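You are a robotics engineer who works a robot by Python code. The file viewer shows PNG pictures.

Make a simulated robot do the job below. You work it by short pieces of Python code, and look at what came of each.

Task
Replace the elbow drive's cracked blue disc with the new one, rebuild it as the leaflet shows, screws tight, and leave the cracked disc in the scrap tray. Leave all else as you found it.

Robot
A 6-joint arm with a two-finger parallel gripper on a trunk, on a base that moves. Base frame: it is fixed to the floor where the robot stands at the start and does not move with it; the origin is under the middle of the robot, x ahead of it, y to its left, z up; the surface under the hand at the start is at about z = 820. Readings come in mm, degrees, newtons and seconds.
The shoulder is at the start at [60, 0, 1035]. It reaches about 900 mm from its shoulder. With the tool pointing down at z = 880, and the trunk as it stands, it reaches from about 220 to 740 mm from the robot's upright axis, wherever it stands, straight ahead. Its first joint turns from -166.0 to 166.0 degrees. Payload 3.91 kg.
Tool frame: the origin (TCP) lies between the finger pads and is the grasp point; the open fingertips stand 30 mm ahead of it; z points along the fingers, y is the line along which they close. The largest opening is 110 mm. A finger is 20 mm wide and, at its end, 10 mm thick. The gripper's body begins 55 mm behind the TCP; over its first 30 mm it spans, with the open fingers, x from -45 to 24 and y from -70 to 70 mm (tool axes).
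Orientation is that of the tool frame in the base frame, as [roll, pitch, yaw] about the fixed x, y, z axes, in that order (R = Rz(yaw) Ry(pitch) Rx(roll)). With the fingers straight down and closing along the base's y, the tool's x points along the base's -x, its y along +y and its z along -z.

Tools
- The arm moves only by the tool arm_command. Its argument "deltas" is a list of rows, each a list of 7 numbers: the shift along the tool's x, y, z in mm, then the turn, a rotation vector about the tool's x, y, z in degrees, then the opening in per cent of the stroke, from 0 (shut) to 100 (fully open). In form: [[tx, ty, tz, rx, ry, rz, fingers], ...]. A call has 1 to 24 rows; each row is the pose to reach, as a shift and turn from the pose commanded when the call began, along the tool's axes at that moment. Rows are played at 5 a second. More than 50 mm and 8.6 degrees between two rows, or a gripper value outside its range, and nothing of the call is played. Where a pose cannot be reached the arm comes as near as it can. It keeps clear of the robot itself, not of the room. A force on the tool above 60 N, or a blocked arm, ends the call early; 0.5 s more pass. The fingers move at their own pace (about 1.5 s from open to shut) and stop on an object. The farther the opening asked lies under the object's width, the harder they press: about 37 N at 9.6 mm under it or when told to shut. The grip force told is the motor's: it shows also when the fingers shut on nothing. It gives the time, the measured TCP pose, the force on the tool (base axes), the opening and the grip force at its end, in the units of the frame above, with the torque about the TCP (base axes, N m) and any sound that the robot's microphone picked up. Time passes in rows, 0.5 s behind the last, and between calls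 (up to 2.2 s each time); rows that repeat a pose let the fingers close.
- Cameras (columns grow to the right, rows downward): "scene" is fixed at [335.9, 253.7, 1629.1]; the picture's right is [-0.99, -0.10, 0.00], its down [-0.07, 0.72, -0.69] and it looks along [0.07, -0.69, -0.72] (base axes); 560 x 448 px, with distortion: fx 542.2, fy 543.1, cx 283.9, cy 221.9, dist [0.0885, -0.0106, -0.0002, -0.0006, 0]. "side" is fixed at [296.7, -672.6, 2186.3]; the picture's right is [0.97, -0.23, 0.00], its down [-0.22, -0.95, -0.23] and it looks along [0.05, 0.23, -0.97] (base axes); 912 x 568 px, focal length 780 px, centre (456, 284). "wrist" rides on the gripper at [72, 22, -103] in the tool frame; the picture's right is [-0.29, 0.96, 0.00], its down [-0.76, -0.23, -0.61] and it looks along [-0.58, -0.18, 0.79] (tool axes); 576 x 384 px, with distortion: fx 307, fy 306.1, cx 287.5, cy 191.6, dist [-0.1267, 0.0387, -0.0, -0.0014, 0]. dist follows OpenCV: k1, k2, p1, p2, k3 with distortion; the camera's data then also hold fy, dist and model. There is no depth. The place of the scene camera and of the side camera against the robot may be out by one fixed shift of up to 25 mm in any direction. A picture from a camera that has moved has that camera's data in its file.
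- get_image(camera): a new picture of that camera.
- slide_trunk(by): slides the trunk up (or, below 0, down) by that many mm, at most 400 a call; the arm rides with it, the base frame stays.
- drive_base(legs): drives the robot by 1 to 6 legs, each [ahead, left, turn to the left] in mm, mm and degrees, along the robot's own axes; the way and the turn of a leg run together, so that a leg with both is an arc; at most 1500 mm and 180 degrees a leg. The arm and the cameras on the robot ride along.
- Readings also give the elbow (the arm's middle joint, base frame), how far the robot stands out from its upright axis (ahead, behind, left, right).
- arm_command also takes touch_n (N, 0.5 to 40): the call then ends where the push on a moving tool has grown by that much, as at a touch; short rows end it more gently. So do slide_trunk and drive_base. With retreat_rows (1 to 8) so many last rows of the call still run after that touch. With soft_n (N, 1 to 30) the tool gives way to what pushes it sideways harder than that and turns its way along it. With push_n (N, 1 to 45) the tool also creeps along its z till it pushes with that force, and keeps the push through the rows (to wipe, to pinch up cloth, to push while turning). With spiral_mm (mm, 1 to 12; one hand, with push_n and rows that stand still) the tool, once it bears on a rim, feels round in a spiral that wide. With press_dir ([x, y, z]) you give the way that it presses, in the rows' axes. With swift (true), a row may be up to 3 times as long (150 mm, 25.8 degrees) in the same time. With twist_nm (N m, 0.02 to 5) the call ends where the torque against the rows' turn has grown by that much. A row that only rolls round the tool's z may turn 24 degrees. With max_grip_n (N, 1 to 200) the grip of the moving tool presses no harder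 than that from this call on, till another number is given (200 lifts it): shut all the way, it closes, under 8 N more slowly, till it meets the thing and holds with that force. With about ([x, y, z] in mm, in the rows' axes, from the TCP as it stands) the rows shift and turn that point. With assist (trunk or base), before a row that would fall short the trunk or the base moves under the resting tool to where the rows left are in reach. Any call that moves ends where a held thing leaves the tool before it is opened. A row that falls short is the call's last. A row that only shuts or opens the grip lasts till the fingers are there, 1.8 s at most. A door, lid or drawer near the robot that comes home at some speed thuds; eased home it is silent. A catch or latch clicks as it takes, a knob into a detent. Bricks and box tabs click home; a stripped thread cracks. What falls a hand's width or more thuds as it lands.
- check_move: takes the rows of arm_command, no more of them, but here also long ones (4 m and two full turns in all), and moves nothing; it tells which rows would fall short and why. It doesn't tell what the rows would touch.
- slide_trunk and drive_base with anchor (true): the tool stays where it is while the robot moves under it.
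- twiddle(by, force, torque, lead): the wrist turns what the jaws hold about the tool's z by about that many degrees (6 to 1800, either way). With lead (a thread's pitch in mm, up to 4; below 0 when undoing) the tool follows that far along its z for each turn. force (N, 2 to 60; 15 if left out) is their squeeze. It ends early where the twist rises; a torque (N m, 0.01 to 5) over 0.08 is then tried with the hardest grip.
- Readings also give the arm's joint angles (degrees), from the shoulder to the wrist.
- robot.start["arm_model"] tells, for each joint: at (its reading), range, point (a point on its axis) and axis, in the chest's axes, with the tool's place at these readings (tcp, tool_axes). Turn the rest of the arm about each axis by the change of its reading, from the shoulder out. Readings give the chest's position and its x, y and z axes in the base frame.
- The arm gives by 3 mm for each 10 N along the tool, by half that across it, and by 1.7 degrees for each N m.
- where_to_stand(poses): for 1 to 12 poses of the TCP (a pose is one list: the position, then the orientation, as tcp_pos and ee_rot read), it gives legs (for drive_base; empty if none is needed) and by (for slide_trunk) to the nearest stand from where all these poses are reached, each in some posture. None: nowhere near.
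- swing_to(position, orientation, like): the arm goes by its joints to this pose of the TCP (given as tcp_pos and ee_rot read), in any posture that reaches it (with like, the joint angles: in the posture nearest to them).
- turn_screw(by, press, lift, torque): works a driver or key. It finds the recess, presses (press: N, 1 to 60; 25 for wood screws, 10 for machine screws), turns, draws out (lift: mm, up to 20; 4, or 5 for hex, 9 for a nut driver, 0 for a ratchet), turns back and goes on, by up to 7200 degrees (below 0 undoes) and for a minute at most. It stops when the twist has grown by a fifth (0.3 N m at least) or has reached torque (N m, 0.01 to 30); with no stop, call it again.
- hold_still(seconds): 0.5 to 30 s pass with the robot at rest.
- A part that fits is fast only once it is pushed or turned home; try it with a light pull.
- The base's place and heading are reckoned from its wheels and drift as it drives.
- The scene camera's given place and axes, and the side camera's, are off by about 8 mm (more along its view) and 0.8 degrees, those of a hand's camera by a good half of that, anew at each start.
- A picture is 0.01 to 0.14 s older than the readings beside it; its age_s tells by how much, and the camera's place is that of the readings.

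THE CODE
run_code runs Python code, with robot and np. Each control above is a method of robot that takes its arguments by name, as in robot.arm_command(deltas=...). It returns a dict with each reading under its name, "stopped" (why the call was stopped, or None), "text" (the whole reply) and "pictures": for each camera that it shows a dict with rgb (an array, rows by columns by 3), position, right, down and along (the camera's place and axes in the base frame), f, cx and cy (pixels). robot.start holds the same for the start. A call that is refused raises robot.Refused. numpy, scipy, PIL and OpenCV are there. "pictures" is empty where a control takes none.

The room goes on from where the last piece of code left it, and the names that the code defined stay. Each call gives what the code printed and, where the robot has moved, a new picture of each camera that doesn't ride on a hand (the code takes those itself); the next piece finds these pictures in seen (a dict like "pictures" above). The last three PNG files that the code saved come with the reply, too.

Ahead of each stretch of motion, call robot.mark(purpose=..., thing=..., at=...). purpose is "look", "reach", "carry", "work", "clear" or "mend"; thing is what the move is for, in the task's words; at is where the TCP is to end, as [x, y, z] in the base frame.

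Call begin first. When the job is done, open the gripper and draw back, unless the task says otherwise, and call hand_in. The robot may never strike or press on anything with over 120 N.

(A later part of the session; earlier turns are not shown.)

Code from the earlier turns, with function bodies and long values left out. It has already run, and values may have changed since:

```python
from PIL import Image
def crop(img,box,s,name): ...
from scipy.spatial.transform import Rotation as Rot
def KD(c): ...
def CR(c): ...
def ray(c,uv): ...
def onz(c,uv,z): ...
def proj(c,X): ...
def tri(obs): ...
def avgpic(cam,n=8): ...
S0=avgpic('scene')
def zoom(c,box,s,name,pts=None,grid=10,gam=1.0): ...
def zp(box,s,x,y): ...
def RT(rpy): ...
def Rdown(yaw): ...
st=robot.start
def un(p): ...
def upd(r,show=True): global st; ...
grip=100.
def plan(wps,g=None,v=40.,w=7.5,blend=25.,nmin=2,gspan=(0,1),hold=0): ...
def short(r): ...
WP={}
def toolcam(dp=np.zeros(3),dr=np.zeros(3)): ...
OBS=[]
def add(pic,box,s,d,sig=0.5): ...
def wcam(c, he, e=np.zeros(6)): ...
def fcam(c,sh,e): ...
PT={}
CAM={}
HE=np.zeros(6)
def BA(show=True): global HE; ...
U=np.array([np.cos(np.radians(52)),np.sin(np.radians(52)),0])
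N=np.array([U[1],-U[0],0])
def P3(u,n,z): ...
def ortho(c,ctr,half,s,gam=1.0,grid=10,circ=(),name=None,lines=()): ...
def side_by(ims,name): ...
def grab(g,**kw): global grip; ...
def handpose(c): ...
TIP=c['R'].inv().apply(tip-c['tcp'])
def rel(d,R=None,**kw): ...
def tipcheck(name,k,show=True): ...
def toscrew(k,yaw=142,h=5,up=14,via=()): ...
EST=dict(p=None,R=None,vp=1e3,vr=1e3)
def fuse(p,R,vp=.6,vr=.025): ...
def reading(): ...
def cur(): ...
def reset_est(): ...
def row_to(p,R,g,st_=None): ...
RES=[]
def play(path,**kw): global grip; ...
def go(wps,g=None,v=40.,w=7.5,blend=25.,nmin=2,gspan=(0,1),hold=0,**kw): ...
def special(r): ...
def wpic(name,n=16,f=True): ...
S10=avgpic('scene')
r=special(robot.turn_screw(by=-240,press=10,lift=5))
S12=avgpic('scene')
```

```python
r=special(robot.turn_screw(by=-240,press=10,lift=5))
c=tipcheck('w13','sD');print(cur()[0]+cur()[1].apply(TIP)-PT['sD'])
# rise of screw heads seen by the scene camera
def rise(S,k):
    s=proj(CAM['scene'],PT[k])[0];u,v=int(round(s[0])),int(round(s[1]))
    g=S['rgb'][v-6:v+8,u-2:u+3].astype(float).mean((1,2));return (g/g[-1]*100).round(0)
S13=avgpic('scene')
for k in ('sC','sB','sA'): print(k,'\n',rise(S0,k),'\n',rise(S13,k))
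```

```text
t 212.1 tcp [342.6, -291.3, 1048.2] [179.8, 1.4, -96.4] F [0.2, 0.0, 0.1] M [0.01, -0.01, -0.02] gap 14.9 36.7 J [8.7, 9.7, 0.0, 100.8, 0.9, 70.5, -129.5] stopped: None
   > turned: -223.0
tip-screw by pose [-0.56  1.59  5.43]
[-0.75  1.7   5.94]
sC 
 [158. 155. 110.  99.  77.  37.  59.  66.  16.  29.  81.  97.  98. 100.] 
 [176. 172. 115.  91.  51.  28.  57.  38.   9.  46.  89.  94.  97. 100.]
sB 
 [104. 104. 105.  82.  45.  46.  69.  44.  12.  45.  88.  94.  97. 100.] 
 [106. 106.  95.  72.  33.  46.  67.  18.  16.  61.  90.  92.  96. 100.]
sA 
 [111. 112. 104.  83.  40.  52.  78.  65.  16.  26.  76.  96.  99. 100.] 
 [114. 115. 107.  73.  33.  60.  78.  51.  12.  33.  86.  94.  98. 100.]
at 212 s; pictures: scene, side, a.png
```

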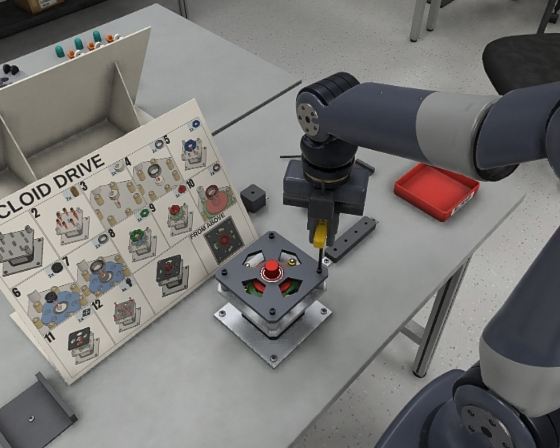

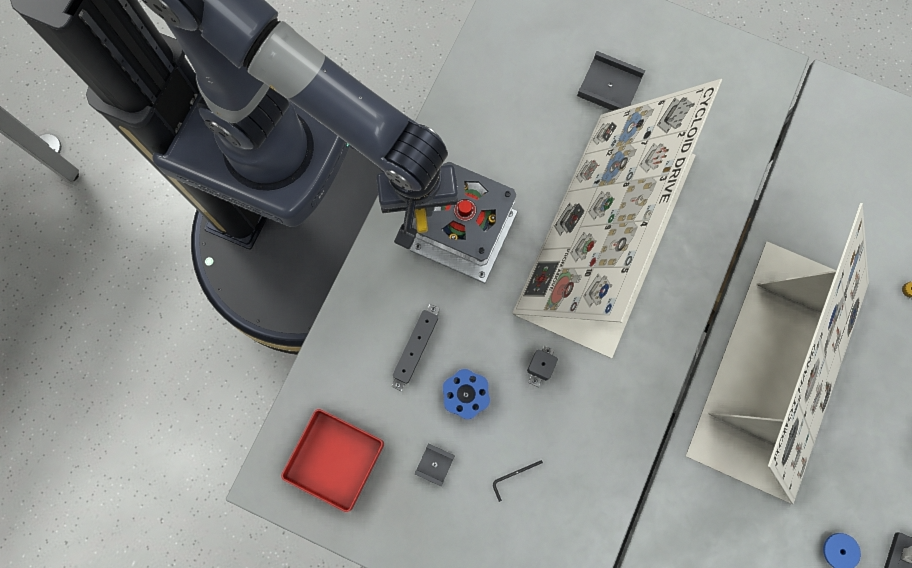

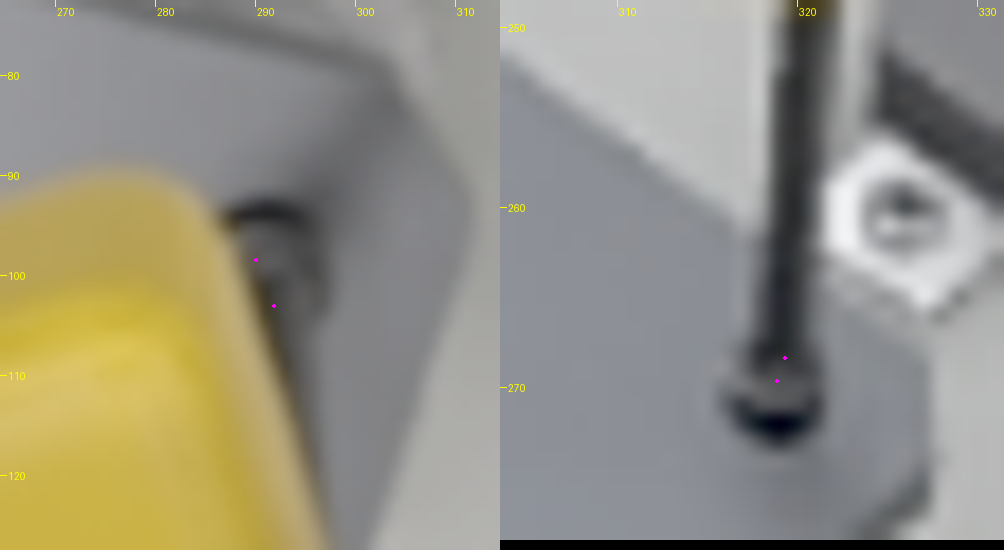

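```python
R1=Rdown(-128);TIP=np.array([-0.2,-0.4,98.9]);q=PT['Thole']+[0,0,5]-R1.apply(TIP)
robot.mark(purpose='carry',thing='hex key back to its stand',at=[float(x) for x in q-[0,0,39]])
p,R=cur()
go([(p+[0,0,15],None),(P3(-100,560,1062),Rdown(-118)),(q+[0,0,45],R1),(q,R1)],v=40,blend=20)
c=tipcheck('w14','Thole');print(cur()[0]+cur()[1].apply(TIP)-PT['Thole'])
S14=avgpic('scene');print(rise(S0,'sD'),'\n',rise(S14,'sD'))
```

```text
t 215.7 tcp [491.4, -552.9, 955.9] [179.9, -0.1, -128.1] F [0.1, 0.2, -0.2] M [-0.02, -0.01, -0.02] gap 14.9 36.8 J [15.5, 60.1, 0.0, 38.7, -0.1, 81.3, -104.3] stopped: None
   > joints allow a turn about the tool's z of: [270.0, -60.0]
   reading-aim [ 0.04 -0.79  0.02] [-0.02  0.14 -0.1 ]
tip-screw by pose [-0.3  -0.68  3.84]
[-0.22 -0.29  4.61]
[109. 106. 106.  88.  43.  44.  70.  48.  14.  40.  93.  95.  98. 100.] 
 [105. 100.  99.  76.  38.  34.  55.  44.  13.  46.  86.  90.  96. 100.]
at 216 s; pictures: scene, side, a.png
```

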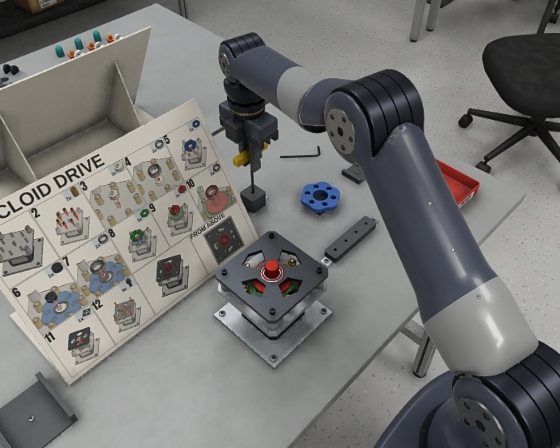

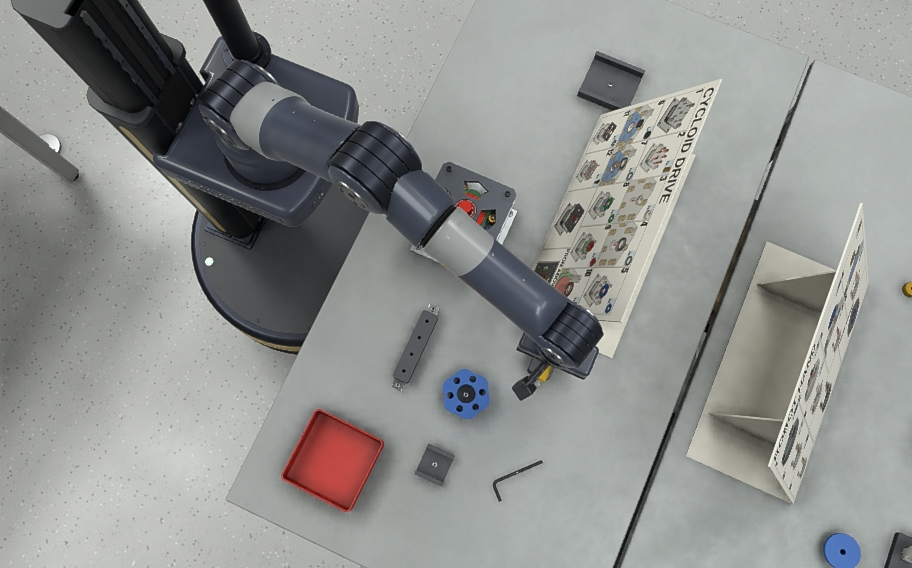

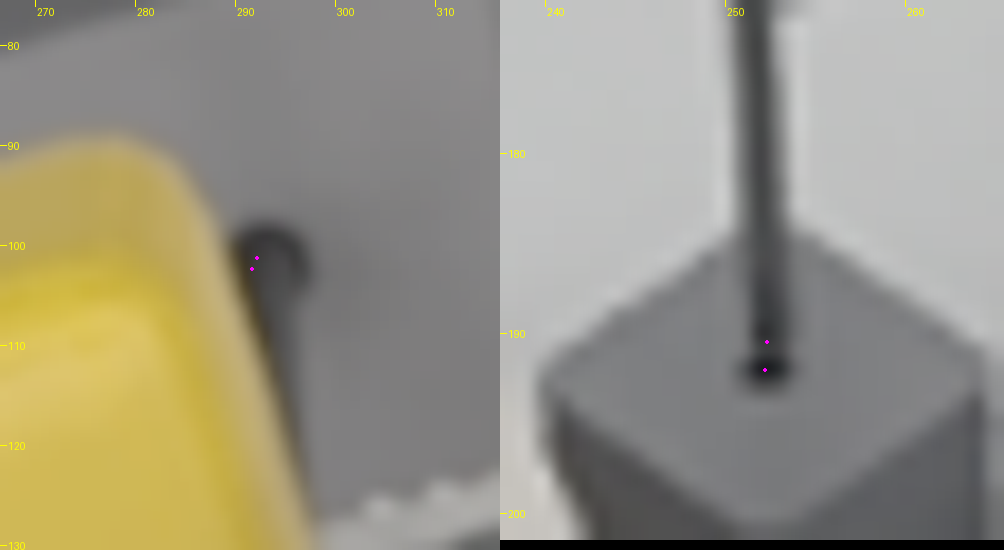

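```python
S14=avgpic('scene',16)
ims=[]
for k in ('sC','sB','sA','sD'):
    s=proj(CAM['scene'],PT[k])[0].astype(int);b=(s[0]-7,s[1]-7,s[0]+9,s[1]+9)
    o=Image.new('RGB',(16*22,16*22*2))
    for i,S in enumerate((S0,S14)): o.paste(zoom(S,b,22,'b.png',gam=.55,grid=0),(0,i*16*22))
    ims.append(o)
    a=[S['rgb'][b[1]:b[3],b[0]:b[2]].astype(np.float32).mean(2) for S in (S0,S14)]
    out=[]
    for g in a:
        bg=np.median(np.r_[g[0],g[-1],g[:,0],g[:,-1]]);w=np.clip(0.8-g/bg,0,None);out.append(((w*np.arange(16)[:,None]).sum()/w.sum(),w.sum()))
    print(k,np.round(out,2).tolist())
side_by(ims,'b.png')
```

```text
sC [[8.24, 11.58], [7.65, 17.87]]
sB [[8.9, 13.83], [8.65, 15.11]]
sA [[9.33, 15.06], [9.04, 15.28]]
sD [[9.07, 13.74], [8.55, 14.3]]
at 216 s; pictures: b.png
```

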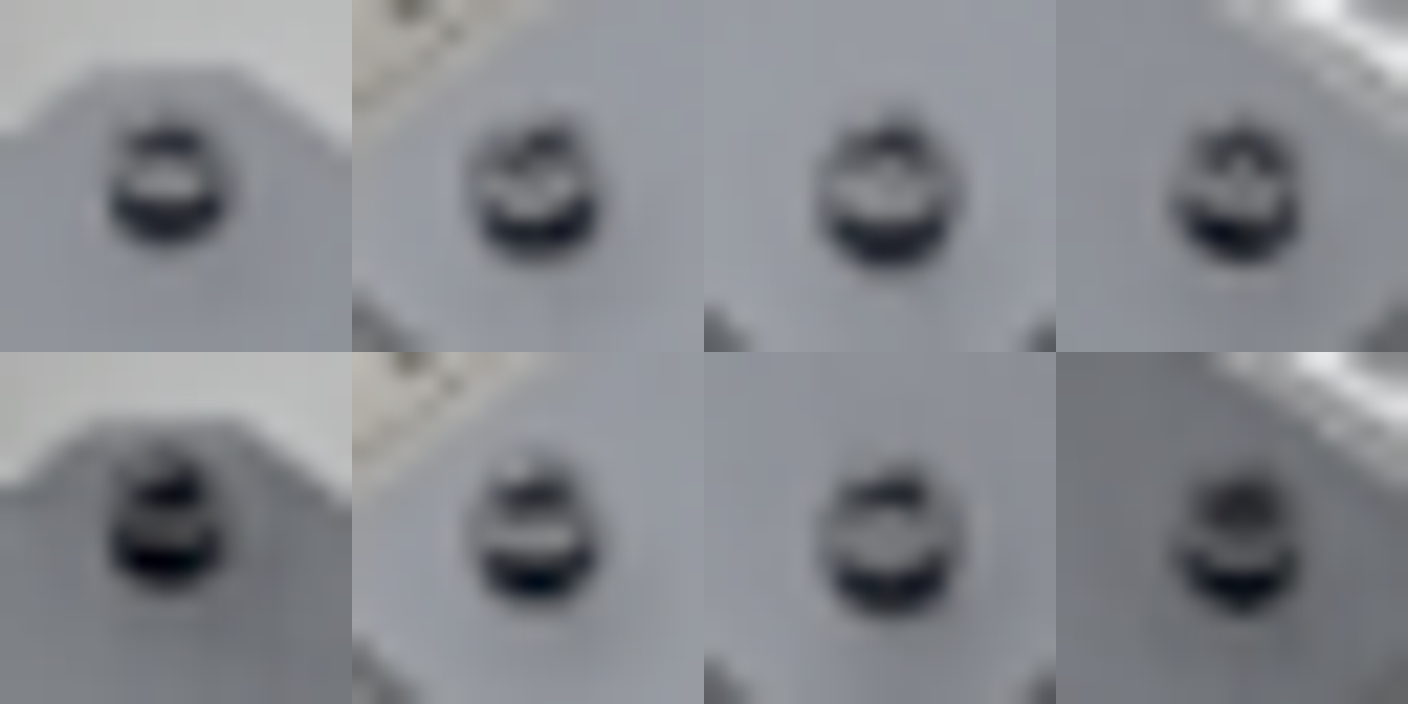

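```python
p,R=cur();q=p+[0.3,1.0,0]
r=go([(q+[0,0,-2],None),(np.r_[q[:2],914],None)],v=8,blend=1,touch_n=4)
```

```text
t 218.3 tcp [492.7, -551.7, 917.7] [180.0, -0.2, -128.1] F [0.9, -1.6, -0.2] M [-0.09, -0.05, 0.01] gap 14.9 36.8 J [15.3, 61.9, 0.0, 42.1, -0.2, 76.0, -104.1] stopped: stopped in row 8: the force on the tool changed by as much as was asked; the commanded pose now lies on the row's line, as far along as the tool got
   > joints allow a turn about the tool's z of: [270.0, -60.0]
   > stopped in row 8: the force on the tool changed by as much as was asked; the commanded pose now lies on the row's line, as far along as the tool got
at 218 s; pictures: scene, side
```

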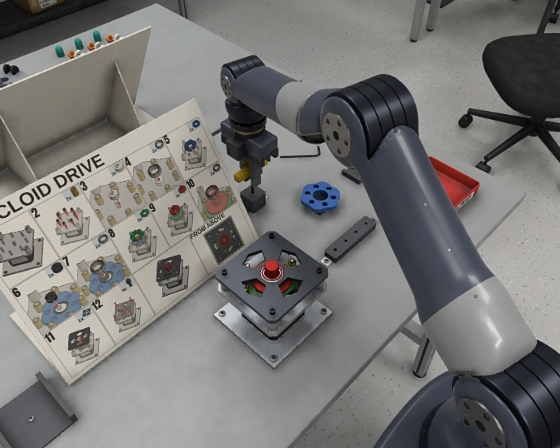

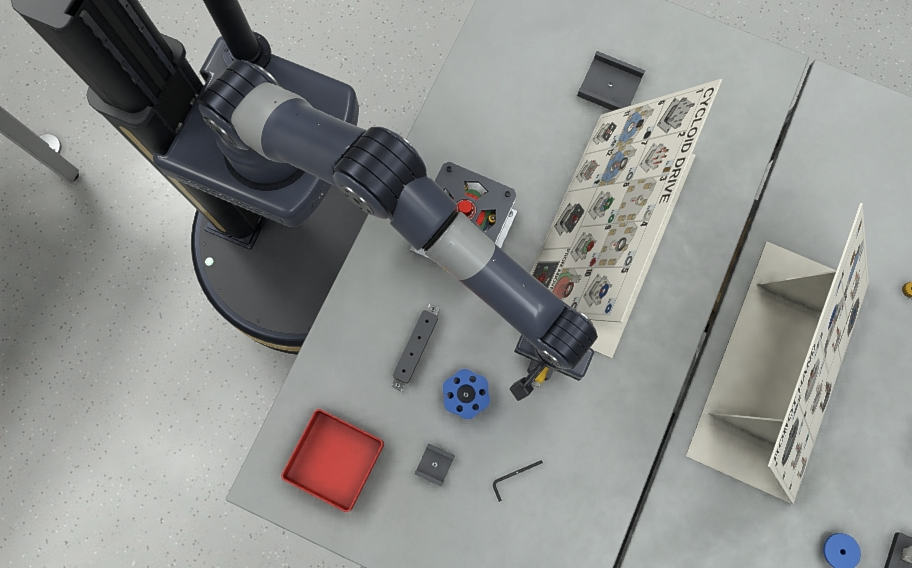

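```python
KEYPOSE=cur()
robot.mark(purpose='clear',thing='hex key',at=[492,-552,985])
grab(28)
p,R=cur()
robot.mark(purpose='reach',thing='cover screw C',at=[429,-356,969])
go([(p+[0,0,55],None),(P3(-100,650,1010),Rdown(-150)),(PT['sC']+[0,0,60],Rdown(172)),(PT['sC']+[0,0,45],Rdown(172))],g=28,blend=15)
W=wpic('w15');c=wcam(W,HE)
zoom(W,(100,0,576,280),3,'a.png',grid=20,pts=proj(c,[PT[k] for k in ('sB','sC','sD','hub')]),gam=.7)
CTR=np.mean([PT[k] for k in ('sA','sB','sC','sD')],0);print(CTR,un(CTR))
side_by([ortho(cc,np.r_[CTR[:2],937.4],70,4.5,gam=.7) for cc in (CAM['side'],CAM['scene'],CAM['w5'])],'b.png')
print(un(tri([(CAM['side'],(627,321)),(CAM['scene'],(194,98))])[0]),un(tri([(CAM['side'],(516,314)),(CAM['w2'],(277,142))])[0]),un(onz(CAM['scene'],(68,384),820)))
```

```text
t 218.8 tcp [492.2, -551.2, 917.9] [180.0, -0.2, -128.1] F [-0.4, 0.4, 0.7] M [0.0, -0.01, -0.01] gap 30.8 0.1 J [15.3, 61.8, 0.0, 42.2, -0.2, 76.0, -104.1] stopped: None
   > mean force: [0.27, -0.56, -0.36]
   > joints allow a turn about the tool's z of: [270.0, -60.0]
t 222.2 tcp [427.6, -358.0, 989.3] [180.0, 0.0, 172.0] F [0.2, -0.7, 0.2] M [0.01, 0.05, -0.01] gap 30.8 0.0 J [6.6, 28.9, 0.0, 87.1, 0.1, 64.0, -35.6] stopped: None
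   > joints allow a turn about the tool's z of: [200.0, -130.0]
   reading-aim [-1.21 -1.72  0.87] [-0.  0.  0.]
[ 419.6  -280.52  943.45] [ 37.28 503.36 943.45]
[ -66.49  798.42 1079.77] [-60.1  650.77 798.74] [349.88 648.07 820.  ]
at 222 s; pictures: scene, side, a.png, b.png
```

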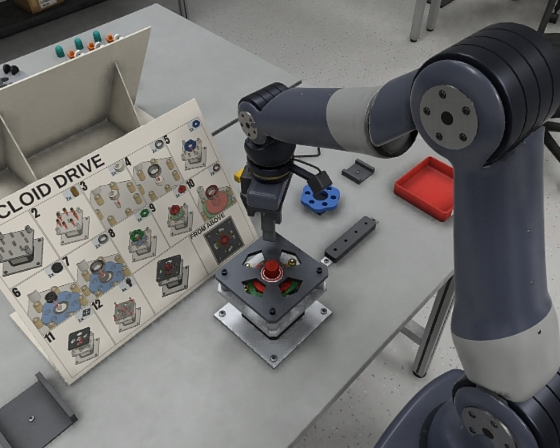

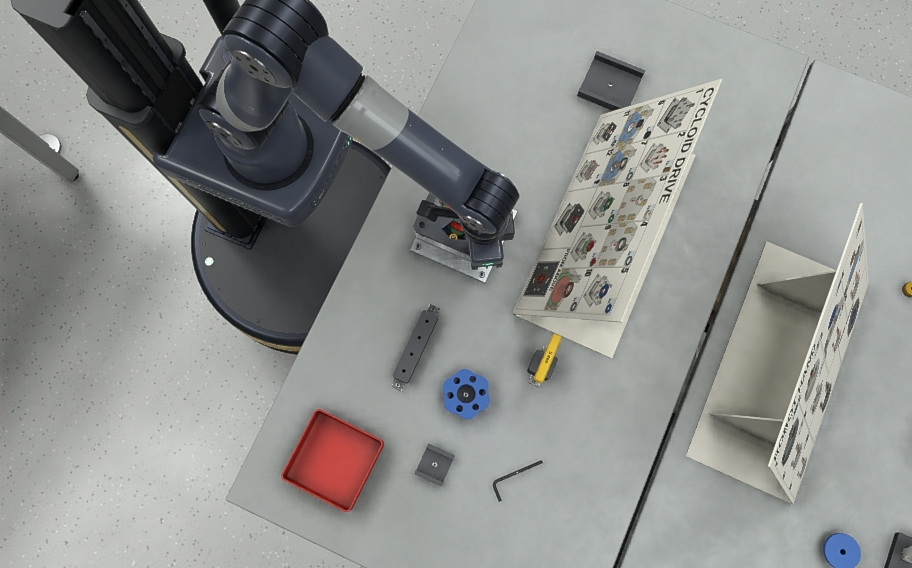

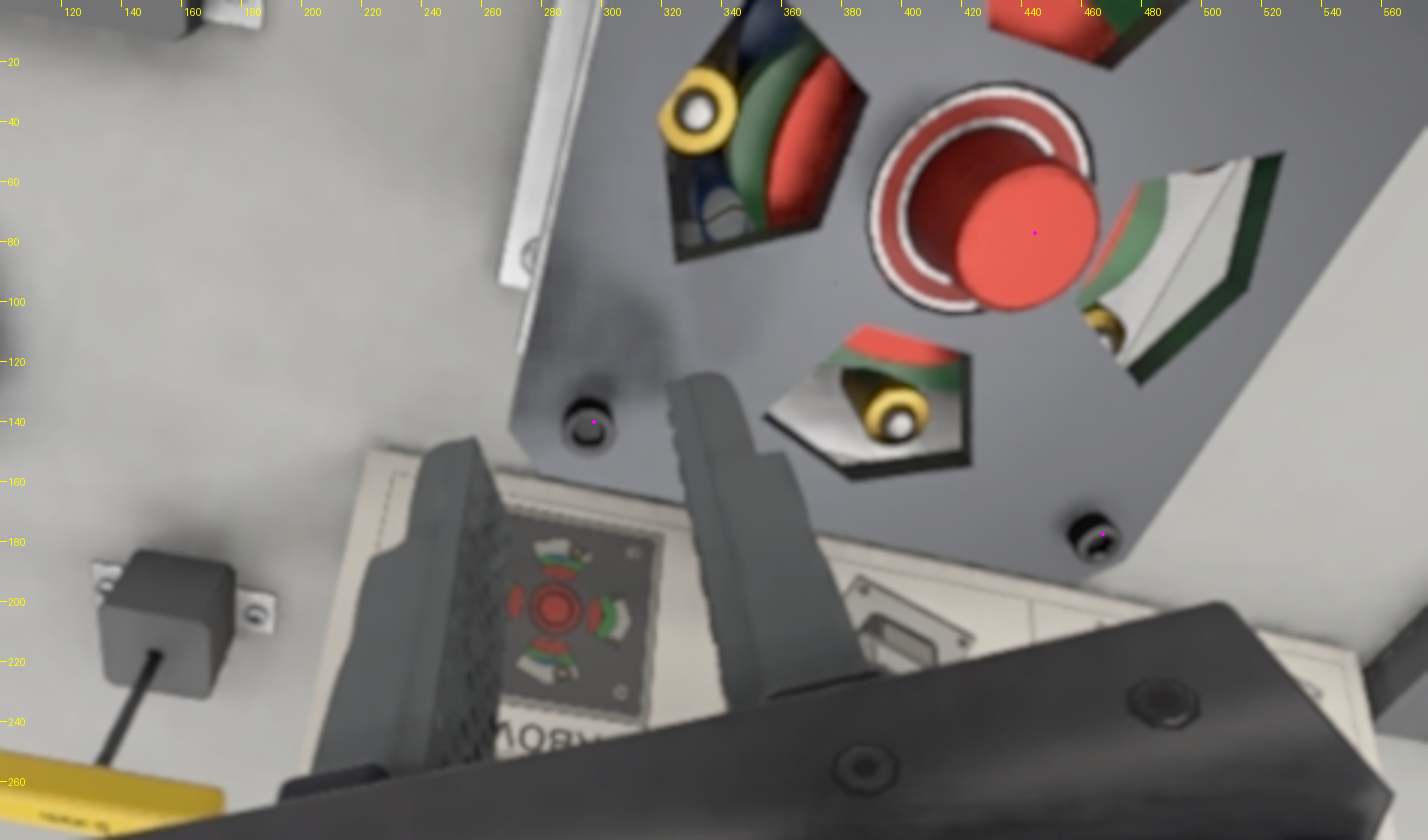

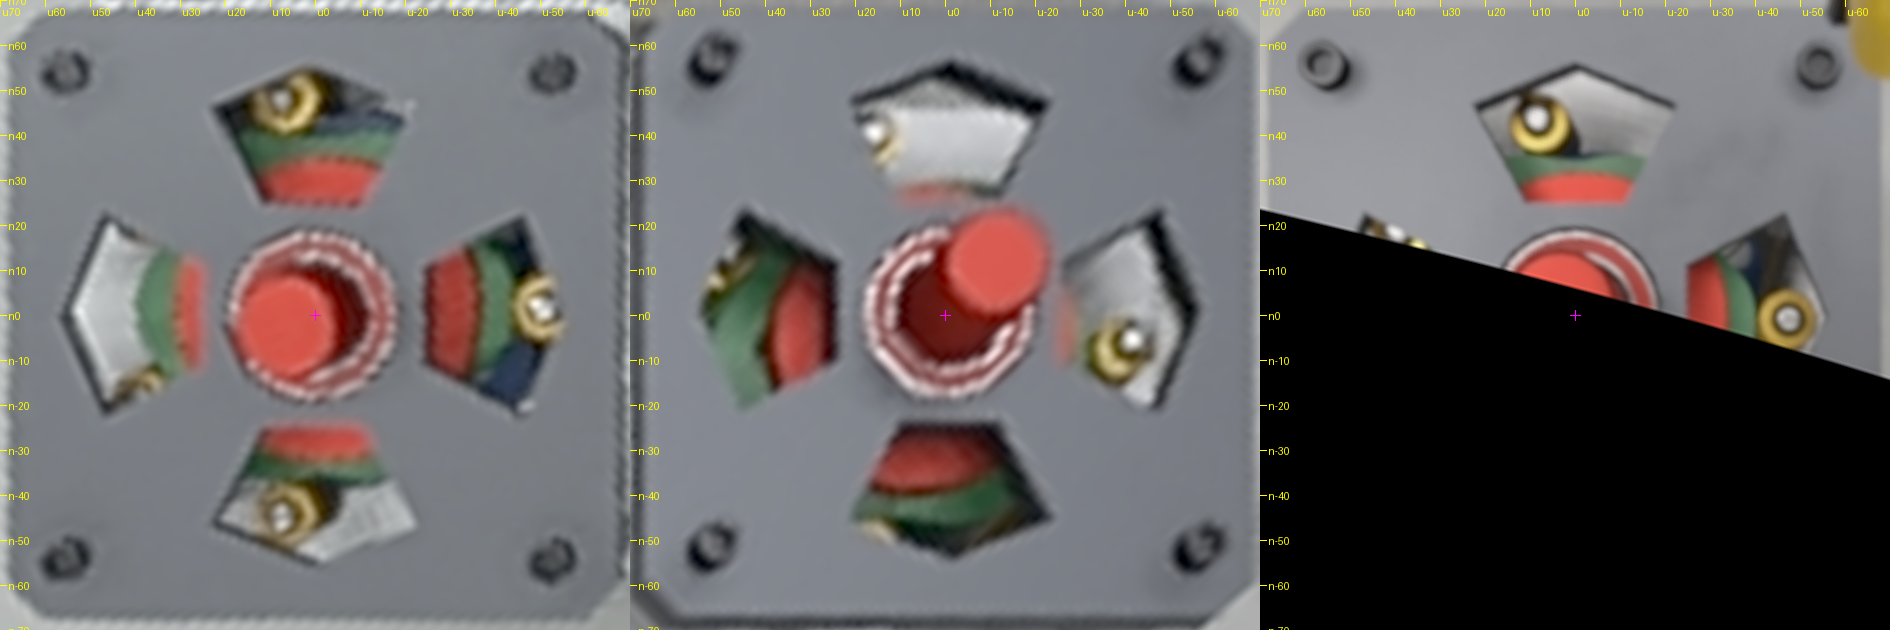

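```python
add('w15',(100,0),3,dict(Thole=(155,655),hub=(1028,237)),.6)
t=onz(c,zp((100,0),3,588,428),944.5);print('screw by picture',t,'hand',c['tcp'],'est',cur()[0])
def snap(c,target):
    """target found with camera c -> same place in terms of the tracked pose"""
    p,R=cur(); return p+R.apply(c['R'].inv().apply(np.array(target)-c['tcp']))
q=snap(c,t);print(q)
go([(np.r_[q[:2],969.2],Rdown(172))],g=19,v=12)
W=wpic('w16');c=wcam(W,HE)
zoom(W,(230,100,350,200),8,'a.png',pts=proj(c,[c['tcp']+c['R'].apply([0,0,24.7])]),gam=.6)
```

```text
screw by picture [ 429.02 -357.55  944.5 ] hand [ 426.73 -357.8   988.77] est [ 427.45 -357.2   989.01]
[ 429.73 -356.97  944.74]
t 223.2 tcp [428.9, -356.3, 972.0] [180.0, 0.0, 172.0] F [-2.2, 0.8, 8.7] M [0.06, 0.03, 0.02] gap 20.8 0.1 J [6.3, 30.5, 0.0, 87.9, 0.0, 61.6, -35.3] stopped: None
   > joints allow a turn about the tool's z of: [200.0, -130.0]
   reading-aim [-0.83  0.67  2.8 ] [0. 0. 0.]
at 223 s; pictures: scene, side, a.png
```

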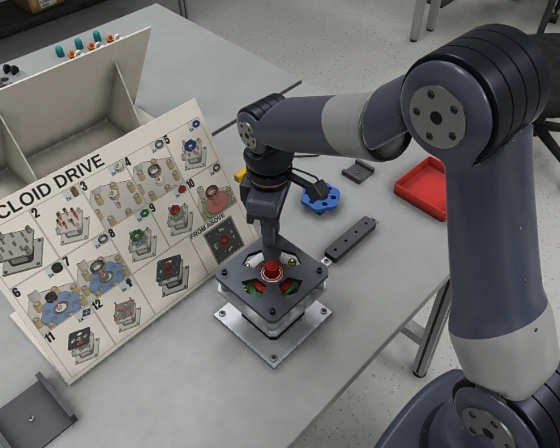

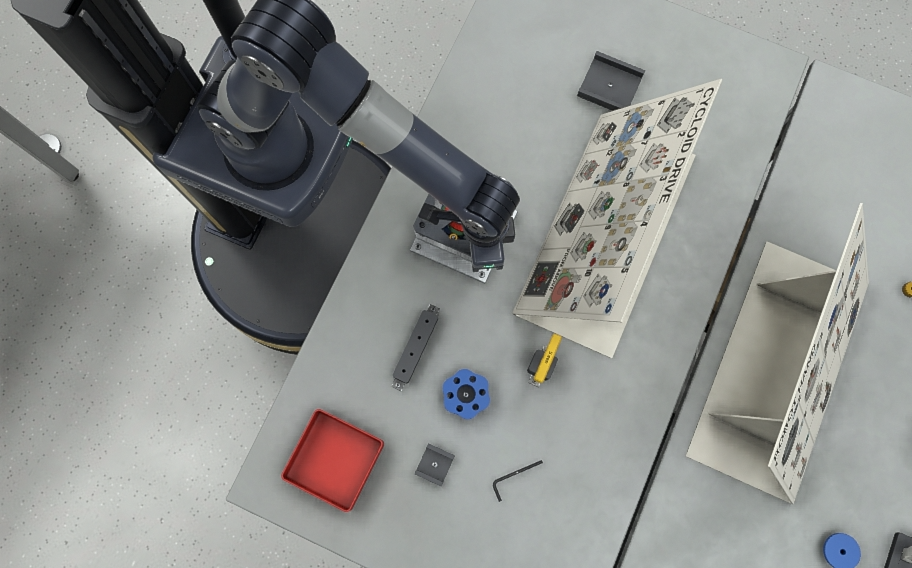

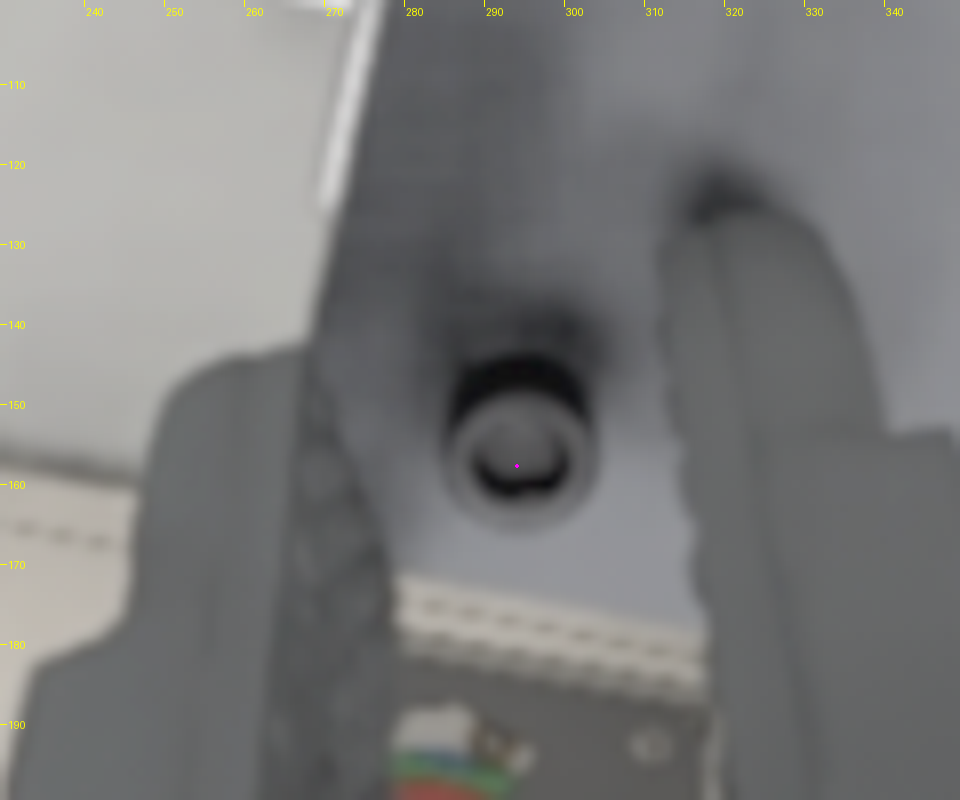

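```python
tc=toolcam(HE[:3],HE[3:])
for g,uvs in ((49.4,[zp((100,0),3.5,493,525),zp((100,0),3.5,540,628),zp((100,0),3.5,843,429)]),(20.8,[(267.5,142.7),(279,172),(311.5,129.5)]),(30.8,[zp((100,0),3,474,437),zp((100,0),3,667,381)])):
    print(g,[onz(tc,uv,30) for uv in uvs])
zoom(W,(200,0,576,240),4,'a.png',pts=proj(c,[PT['sB'],PT['hub']]),gam=.7,grid=20)
side_by([ortho(cc,np.r_[CTR[:2],937.4],70,6,gam=.7) for cc in (wcam(WP['w15'],HE),c)],'b.png')
print(c['tcp'])
```

```text
49.4 [array([  9.31, -24.94,  30.  ]), array([ -9.4 , -24.87,  30.  ]), array([ 9.45, 25.51, 30.  ])]
20.8 [array([  8.93, -10.81,  30.  ]), array([ -9.1 , -10.73,  30.  ]), array([ 9.58, 11.52, 30.  ])]
30.8 [array([  9.08, -15.95,  30.  ]), array([ 9.7, 16.6, 30. ])]
[ 428.7  -356.87  971.79]
at 223 s; pictures: a.png, b.png
```

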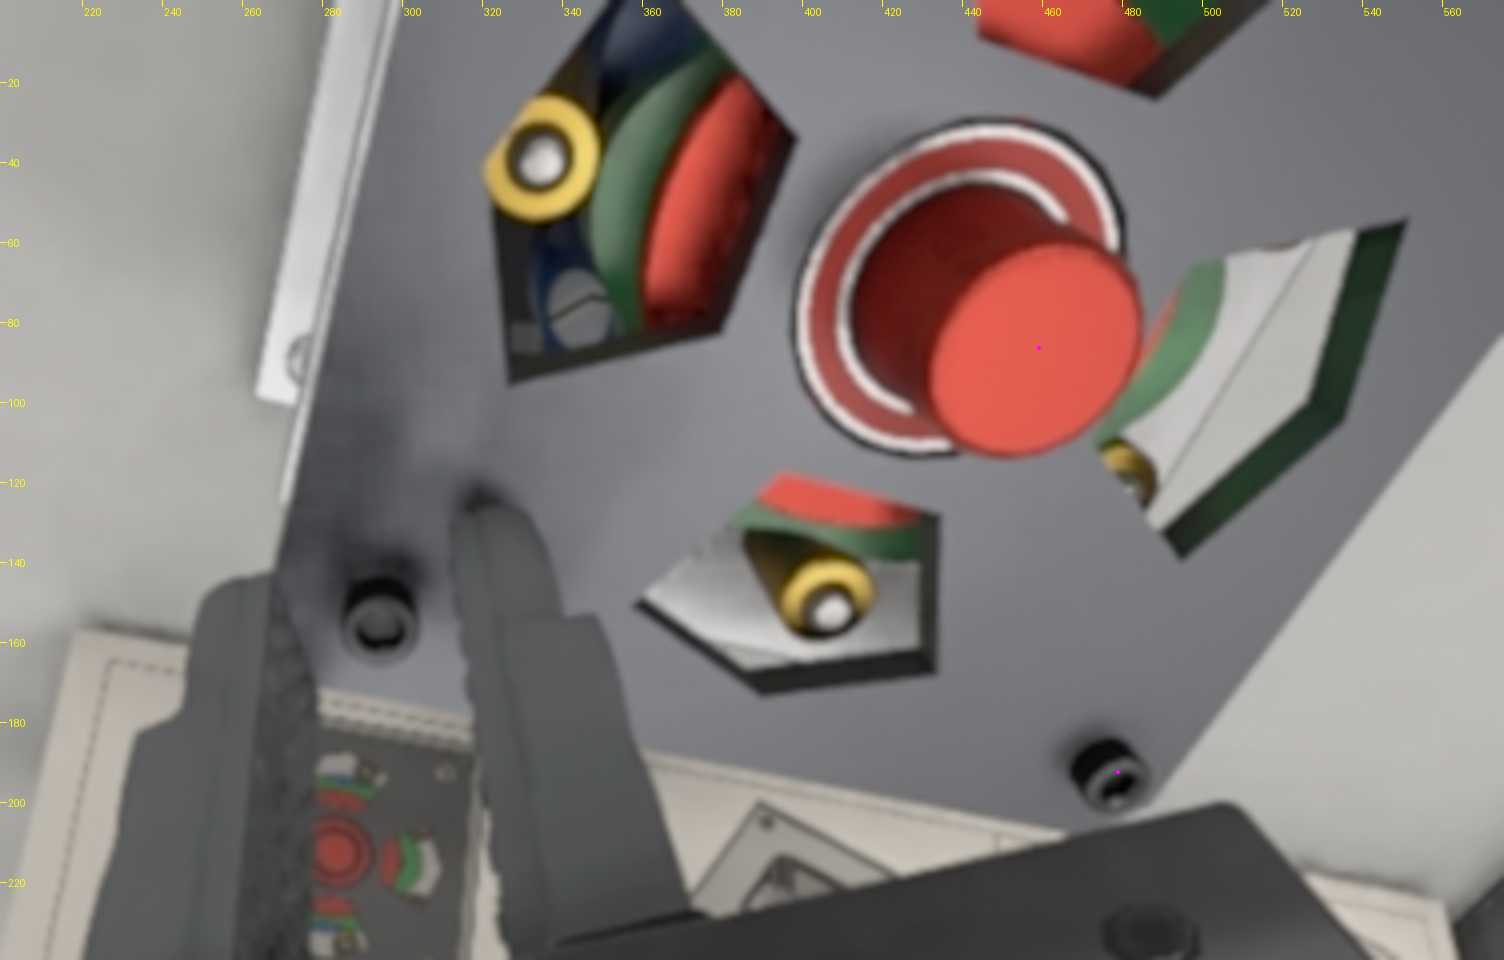

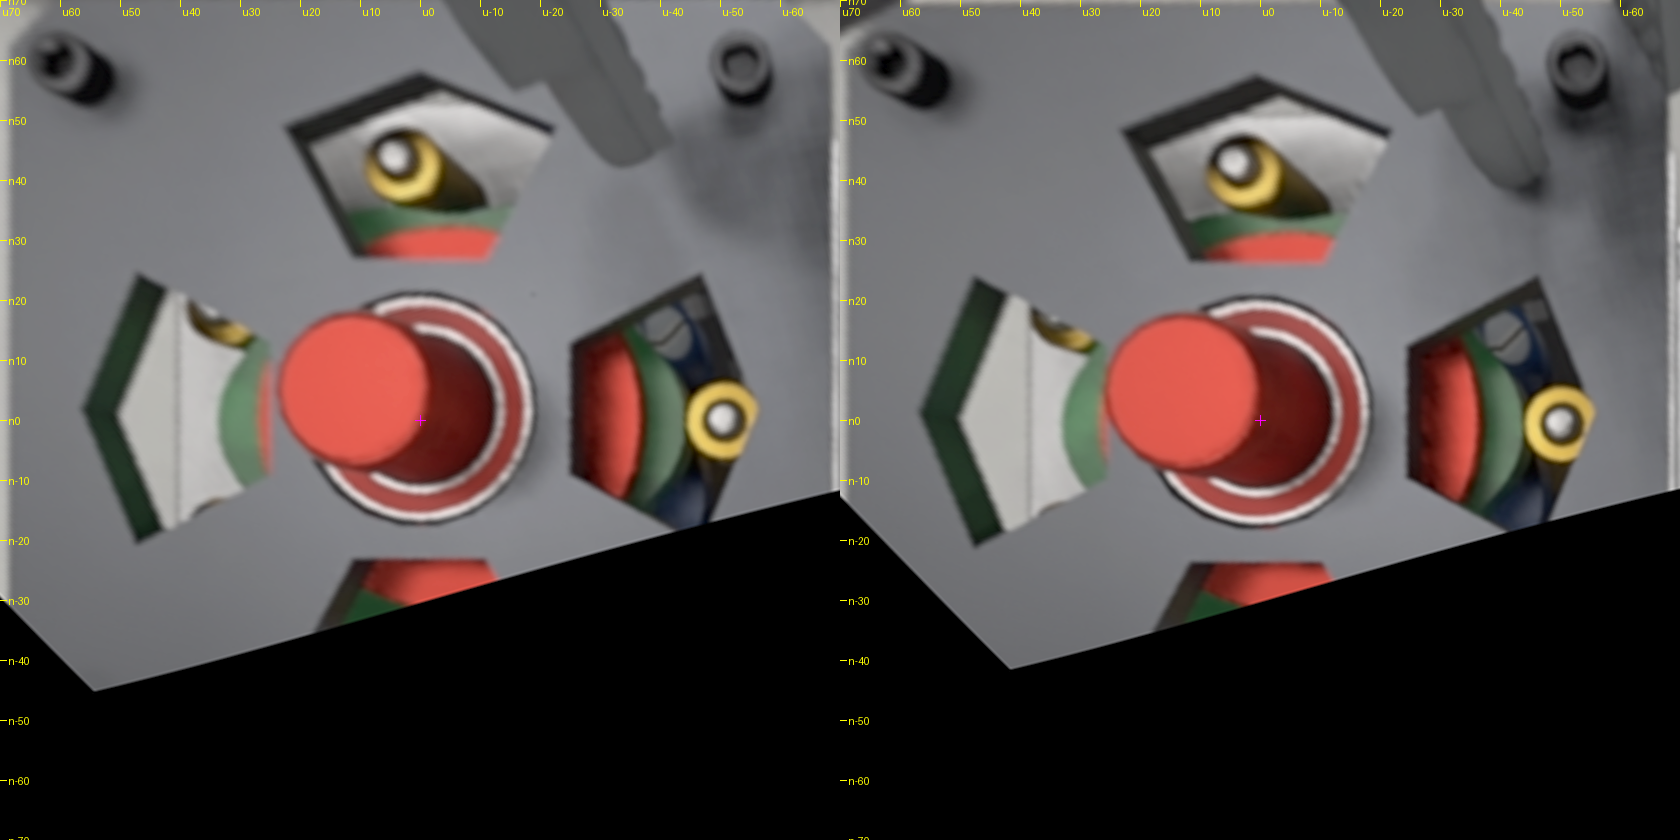

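```python
def o2w(ctr,half,s,x,y): return np.array(ctr)-(x/s-half)*U-(y/s-half)*N
def addo(pic,c,ctr,half,s,d,x0=0,sig=.5):
    for k,(x,y) in d.items():
        OBS[:]=[o for o in OBS if not (o[0]==pic and o[1]==k)]
        OBS.append((pic,k,tuple(proj(c,o2w(ctr,half,s,x-x0,y))[0]),sig))
cc=np.r_[CTR[:2],937.4]
nm=['wNl','wNa','wNr','wNil','wNir','wLt','wLa','wLb','wRt','wRit','wRib','wSil','wSir']
addo('w15',wcam(WP['w15'],HE),cc,70,6,dict(zip(nm,[(285,127),(418,72),(556,128),(353,259),(487,261),(137,273),(82,409),(137,544),(702,274),(571,345),(570,475),(353,559),(486,560)])))
addo('w16',c,cc,70,6,dict(zip(nm,[(1120,130),(1255,74),(1392,130),(1191,262),(1326,264),(975,276),(919,412),(975,548),(1539,276),(1408,348),(1407,478),(1191,562),(1324,563)])),840)
addo('w5',CAM['w5'],cc,70,4.5,dict(zip(nm[:5]+['wRt','wRit'],[(1474,105),(1576,63),(1677,105),(1525,202),(1627,203),(1785,214),(1687,266)])),1260)
addo('side',CAM['side'],cc,70,4.5,dict(zip(nm,[(212,105),(313,64),(414,106),(264,202),(364,205),(107,214),(62,315),(107,416),(525,214),(424,266),(424,364),(264,427),(367,427)])),0,.6)
addo('scene',CAM['scene'],cc,70,4.5,dict(zip(nm[:3]+nm[5:9]+nm[11:],[(850,100),(950,60),(1050,102),(742,208),(699,312),(742,412),(1160,210),(897,423),(1000,423)])),630,.6)
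add('w16',(200,0),4,dict(hub=(1037,350)),.6)
add('w16',(230,100),8,dict(sC1=(521,461)));add('w15',(100,0),3,dict(sC1=(588,428)))
BA()
for k in ('w5','w15','w16'): print(k,CAM[k]['tcp'],WP[k]['tcp'],handpose(WP[k])[0])
```

```text
scene rms 0.11 []
side rms 0.12 []
w1 rms 0.13 []
w15 rms 0.14 []
w16 rms 0.12 []
w2 rms 0.12 []
w3 rms 0.12 []
w4 rms 0.12 []
w5 rms 0.17 []
fingers [ 0.18 -0.31 -0.26  0.4   0.12  0.14 -0.23 -0.17]
HE [ 2.61 -2.33 -0.14  0.02 -0.09  0.13] [0.36 0.36 0.38 0.12 0.13 0.09] w 9.453853260890181 shift [ 9.3  -0.65 -2.78 -0.32] [ 1.09  1.18  2.13  0.3  -0.08 -0.13 -0.09 -1.25 -2.46 -0.59 -0.14 -0.29]
rack1 [ 315.94 -430.15  833.87] [0.54 0.54 1.13] [-144.45  513.79]
rack2 [ 296.44 -455.11  834.05] [0.55 0.55 1.14] [-176.12  513.79]
rack3 [ 276.63 -480.25  833.82] [0.61 0.65 1.19] [-208.13  513.66]
rack4 [ 257.01 -505.18  833.95] [0.63 0.67 1.2 ] [-239.85  513.55]
rackbolt [ 331.71 -409.5   822.96] [0.54 0.55 1.17] [-118.47  513.51]
footD [ 331.64 -292.08  827.47] [0.65 0.71 1.23] [-25.98 441.16]
footB [ 508.35 -271.63  827.45] [0.85 0.83 1.63] [ 98.92 567.82]
sA [ 410.73 -205.86  943.74] [0.72 0.76 1.33] [ 90.65 450.39]
sB [ 495.36 -271.98  944.04] [0.68 0.49 1.11] [ 90.65 557.8 ]
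sC [ 429.03 -356.79  943.98] [0.46 0.4  0.86] [-17.02 557.74]
sD [ 344.36 -290.1   943.89] [0.56 0.64 0.95] [-16.59 449.96]
hub [ 419.44 -281.3   958.17] [0.55 0.49 0.99] [ 36.56 503.71]
T [ 494.12 -554.08  927.72] [0.58 0.47 1.12] [-132.41  730.49]
small [ 272.65 -671.23  823.64] [0.76 0.93 1.51] [-361.08  628.1 ]
disc [ 351.68 -569.35  841.26] [0.58 0.64 1.31] [-232.14  627.65]
h1 [ 362.24 -594.84  841.86] [0.6  0.68 1.33] [-245.72  651.67]
h2 [ 334.95 -590.97  841.76] [0.59 0.67 1.31] [-259.48  627.78]
h3 [ 324.79 -565.53  842.07] [0.57 0.63 1.28] [-245.68  604.12]
h4 [ 341.72 -543.88  842.21] [0.55 0.6  1.25] [-218.2   604.13]
h5 [ 368.66 -547.93  841.99] [0.56 0.6  1.27] [-204.8   627.85]
h6 [ 379.04 -573.26  842.18] [0.58 0.64 1.3 ] [-218.38  651.63]
rackbolt2 [ 240.98 -525.08  822.43] [0.84 0.77 2.14] [-265.4   513.17]
footC [ 430.61 -369.38  826.7 ] [0.91 0.76 2.1 ] [-25.97 566.74]
big [758.42 -67.37 823.64] [1.7  1.35 2.63] [413.84 639.12]
Tbolt [ 474.06 -574.96  822.2 ] [0.53 0.44 1.62] [-161.21  727.55]
Thole [ 491.63 -552.47  853.12] [0.66 0.66 1.24] [-132.68  727.55]
wNl [ 470.02 -292.5   939.51] [0.68 0.42 0.99] [ 58.88 550.46]
wNa [ 463.3  -315.57  939.98] [0.67 0.38 1.03] [ 36.56 559.37]
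wNr [ 442.42 -327.58  939.63] [0.62 0.36 1.11] [ 14.25 550.31]
wNil [ 446.42 -287.99  938.69] [0.7  0.45 1.22] [ 47.91 529.09]
wNir [ 432.1  -305.42  939.46] [0.66 0.39 1.33] [ 25.35 528.54]
wLt [ 465.81 -258.98  939.66] [0.75 0.58 1.02] [ 82.7  526.51]
wLa [ 454.15 -237.8   939.2 ] [0.7  0.68 1.01] [ 92.21 504.28]
wLb [ 430.78 -231.52  939.53] [0.61 0.73 1.03] [ 82.77 482.  ]
wRt [ 408.86 -331.73  939.35] [0.5  0.36 1.3 ] [ -9.69 526.42]
wRit [ 413.23 -307.46  938.46] [0.59 0.39 1.48] [ 12.13 514.92]
wRib [ 396.04 -294.42  939.79] [1.28 1.11 4.52] [ 11.82 493.35]
wSil [ 407.46 -257.47  938.56] [0.54 0.65 1.17] [ 47.97 479.6 ]
wSir [ 393.58 -274.97  939.38] [0.49 0.59 1.3 ] [ 25.63 479.43]
sC1 [ 421.26 -353.66  959.56] [3.5  1.47 6.61] [-19.33 549.69]
w5 [ 428.17 -357.57 1069.41] [ 428.4 -357.2 1069.6] [ 427.26 -357.02 1068.93]
w15 [ 426.47 -357.08  988.62] [ 427.6 -358.   989.3] [ 425.85 -357.59  988.24]
w16 [ 428.47 -356.87  971.75] [ 428.9 -356.3  972. ] [ 428.49 -357.43  971.58]
at 223 s; pictures: none, as the robot has not moved
```

```python
OBS[:]=[o for o in OBS if o[1]!='sC1']
robot.mark(purpose='work',thing='cover screw C (spin out)',at=[429,-357,980])
p,R=cur();go([(np.r_[p[:2],973.0],None)],nmin=1)
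r=special(robot.twiddle(by=-1800,force=15,lead=-1.0))
W=wpic('w17');c=wcam(W,HE)
zoom(W,(230,100,350,200),8,'a.png',pts=proj(c,[c['tcp']+c['R'].apply([0,0,24.7])]),gam=.6)
```

```text
t 223.8 tcp [430.9, -356.8, 972.6] [180.0, -0.1, 172.0] F [-0.9, -0.3, 0.2] M [-0.02, 0.0, 0.02] gap 20.8 0.1 J [6.2, 30.5, 0.0, 87.7, 0.0, 61.8, -35.2] stopped: None
   > joints allow a turn about the tool's z of: [200.0, -130.0]
   reading-aim [ 1.17  0.17 -0.4 ] [0.01 0.1  0.  ]
t 291.4 tcp [428.9, -356.6, 977.2] [179.8, 0.8, -77.4] F [-0.8, 0.3, -0.4] M [-0.01, 0.01, 0.01] gap 16.6 0.0 J [6.5, 30.2, 0.0, 87.2, 0.4, 63.3, -146.3] stopped: None
   > mean force: [0.14, 0.4, -0.43]
   > fingers rolled: -1010.0
   > strokes: 7
at 291 s; pictures: scene, side, a.png
```

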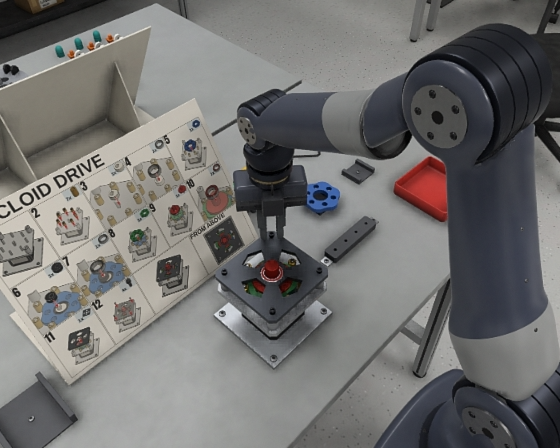

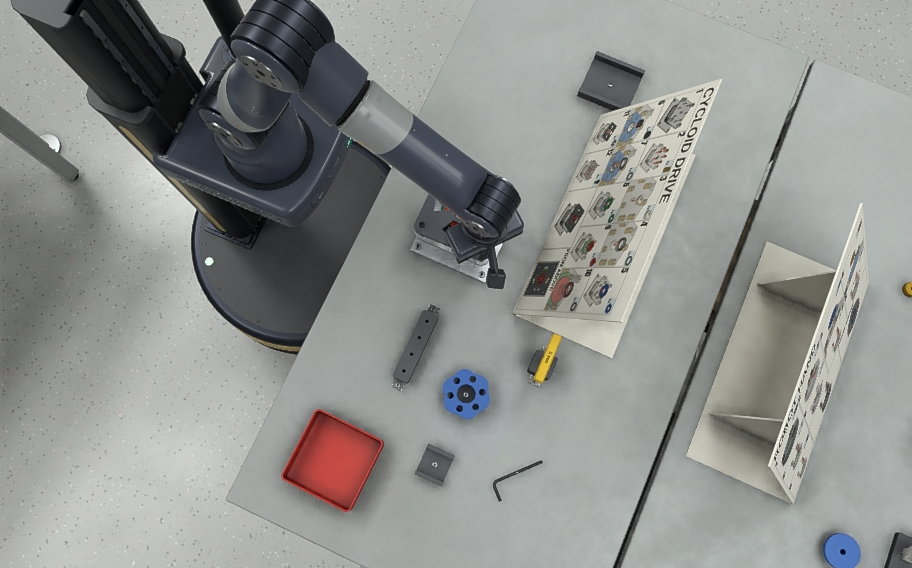

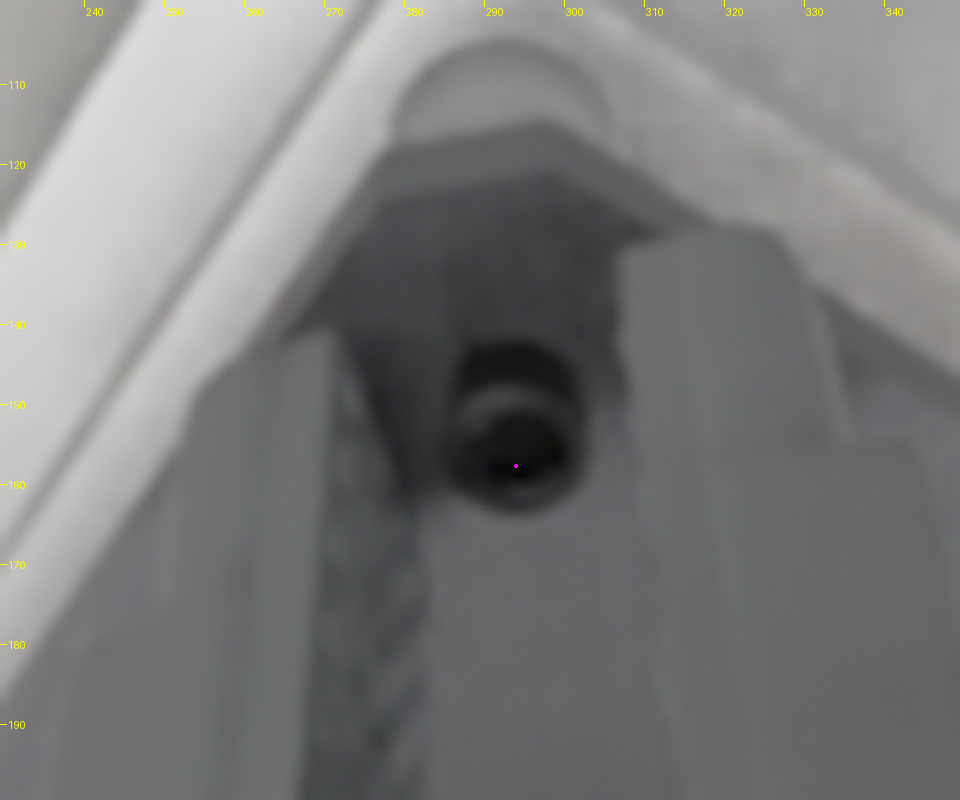

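```python
def headpic(name):
    W=wpic(name);c=wcam(W,HE);S=avgpic('scene');s=proj(CAM['scene'],c['tcp']-[0,0,30])[0].astype(int)
    side_by([zoom(W,(250,110,340,190),7,'a.png',pts=proj(c,[c['tcp']+c['R'].apply([0,0,24.7])]),gam=.55),zoom(S,(s[0]-20,s[1]-20,s[0]+20,s[1]+20),14,'a.png',gam=.6)],'a.png');return c
r=special(robot.twiddle(by=-1800,force=15,lead=-1.0))
c=headpic('w18')
```

```text
t 329.0 tcp [428.6, -356.3, 983.6] [179.4, 0.9, -76.9] F [-1.0, 0.3, -0.8] M [-0.03, 0.0, 0.04] gap 8.7 23.0 J [6.2, 30.0, 0.0, 86.5, 0.0, 64.6, -146.2] stopped: it has come off its thread and is still held
   > fingers rolled: -540.0
   > strokes: 4
   > stopped: it has come off its thread and is still held
at 329 s; pictures: scene, side, a.png
```

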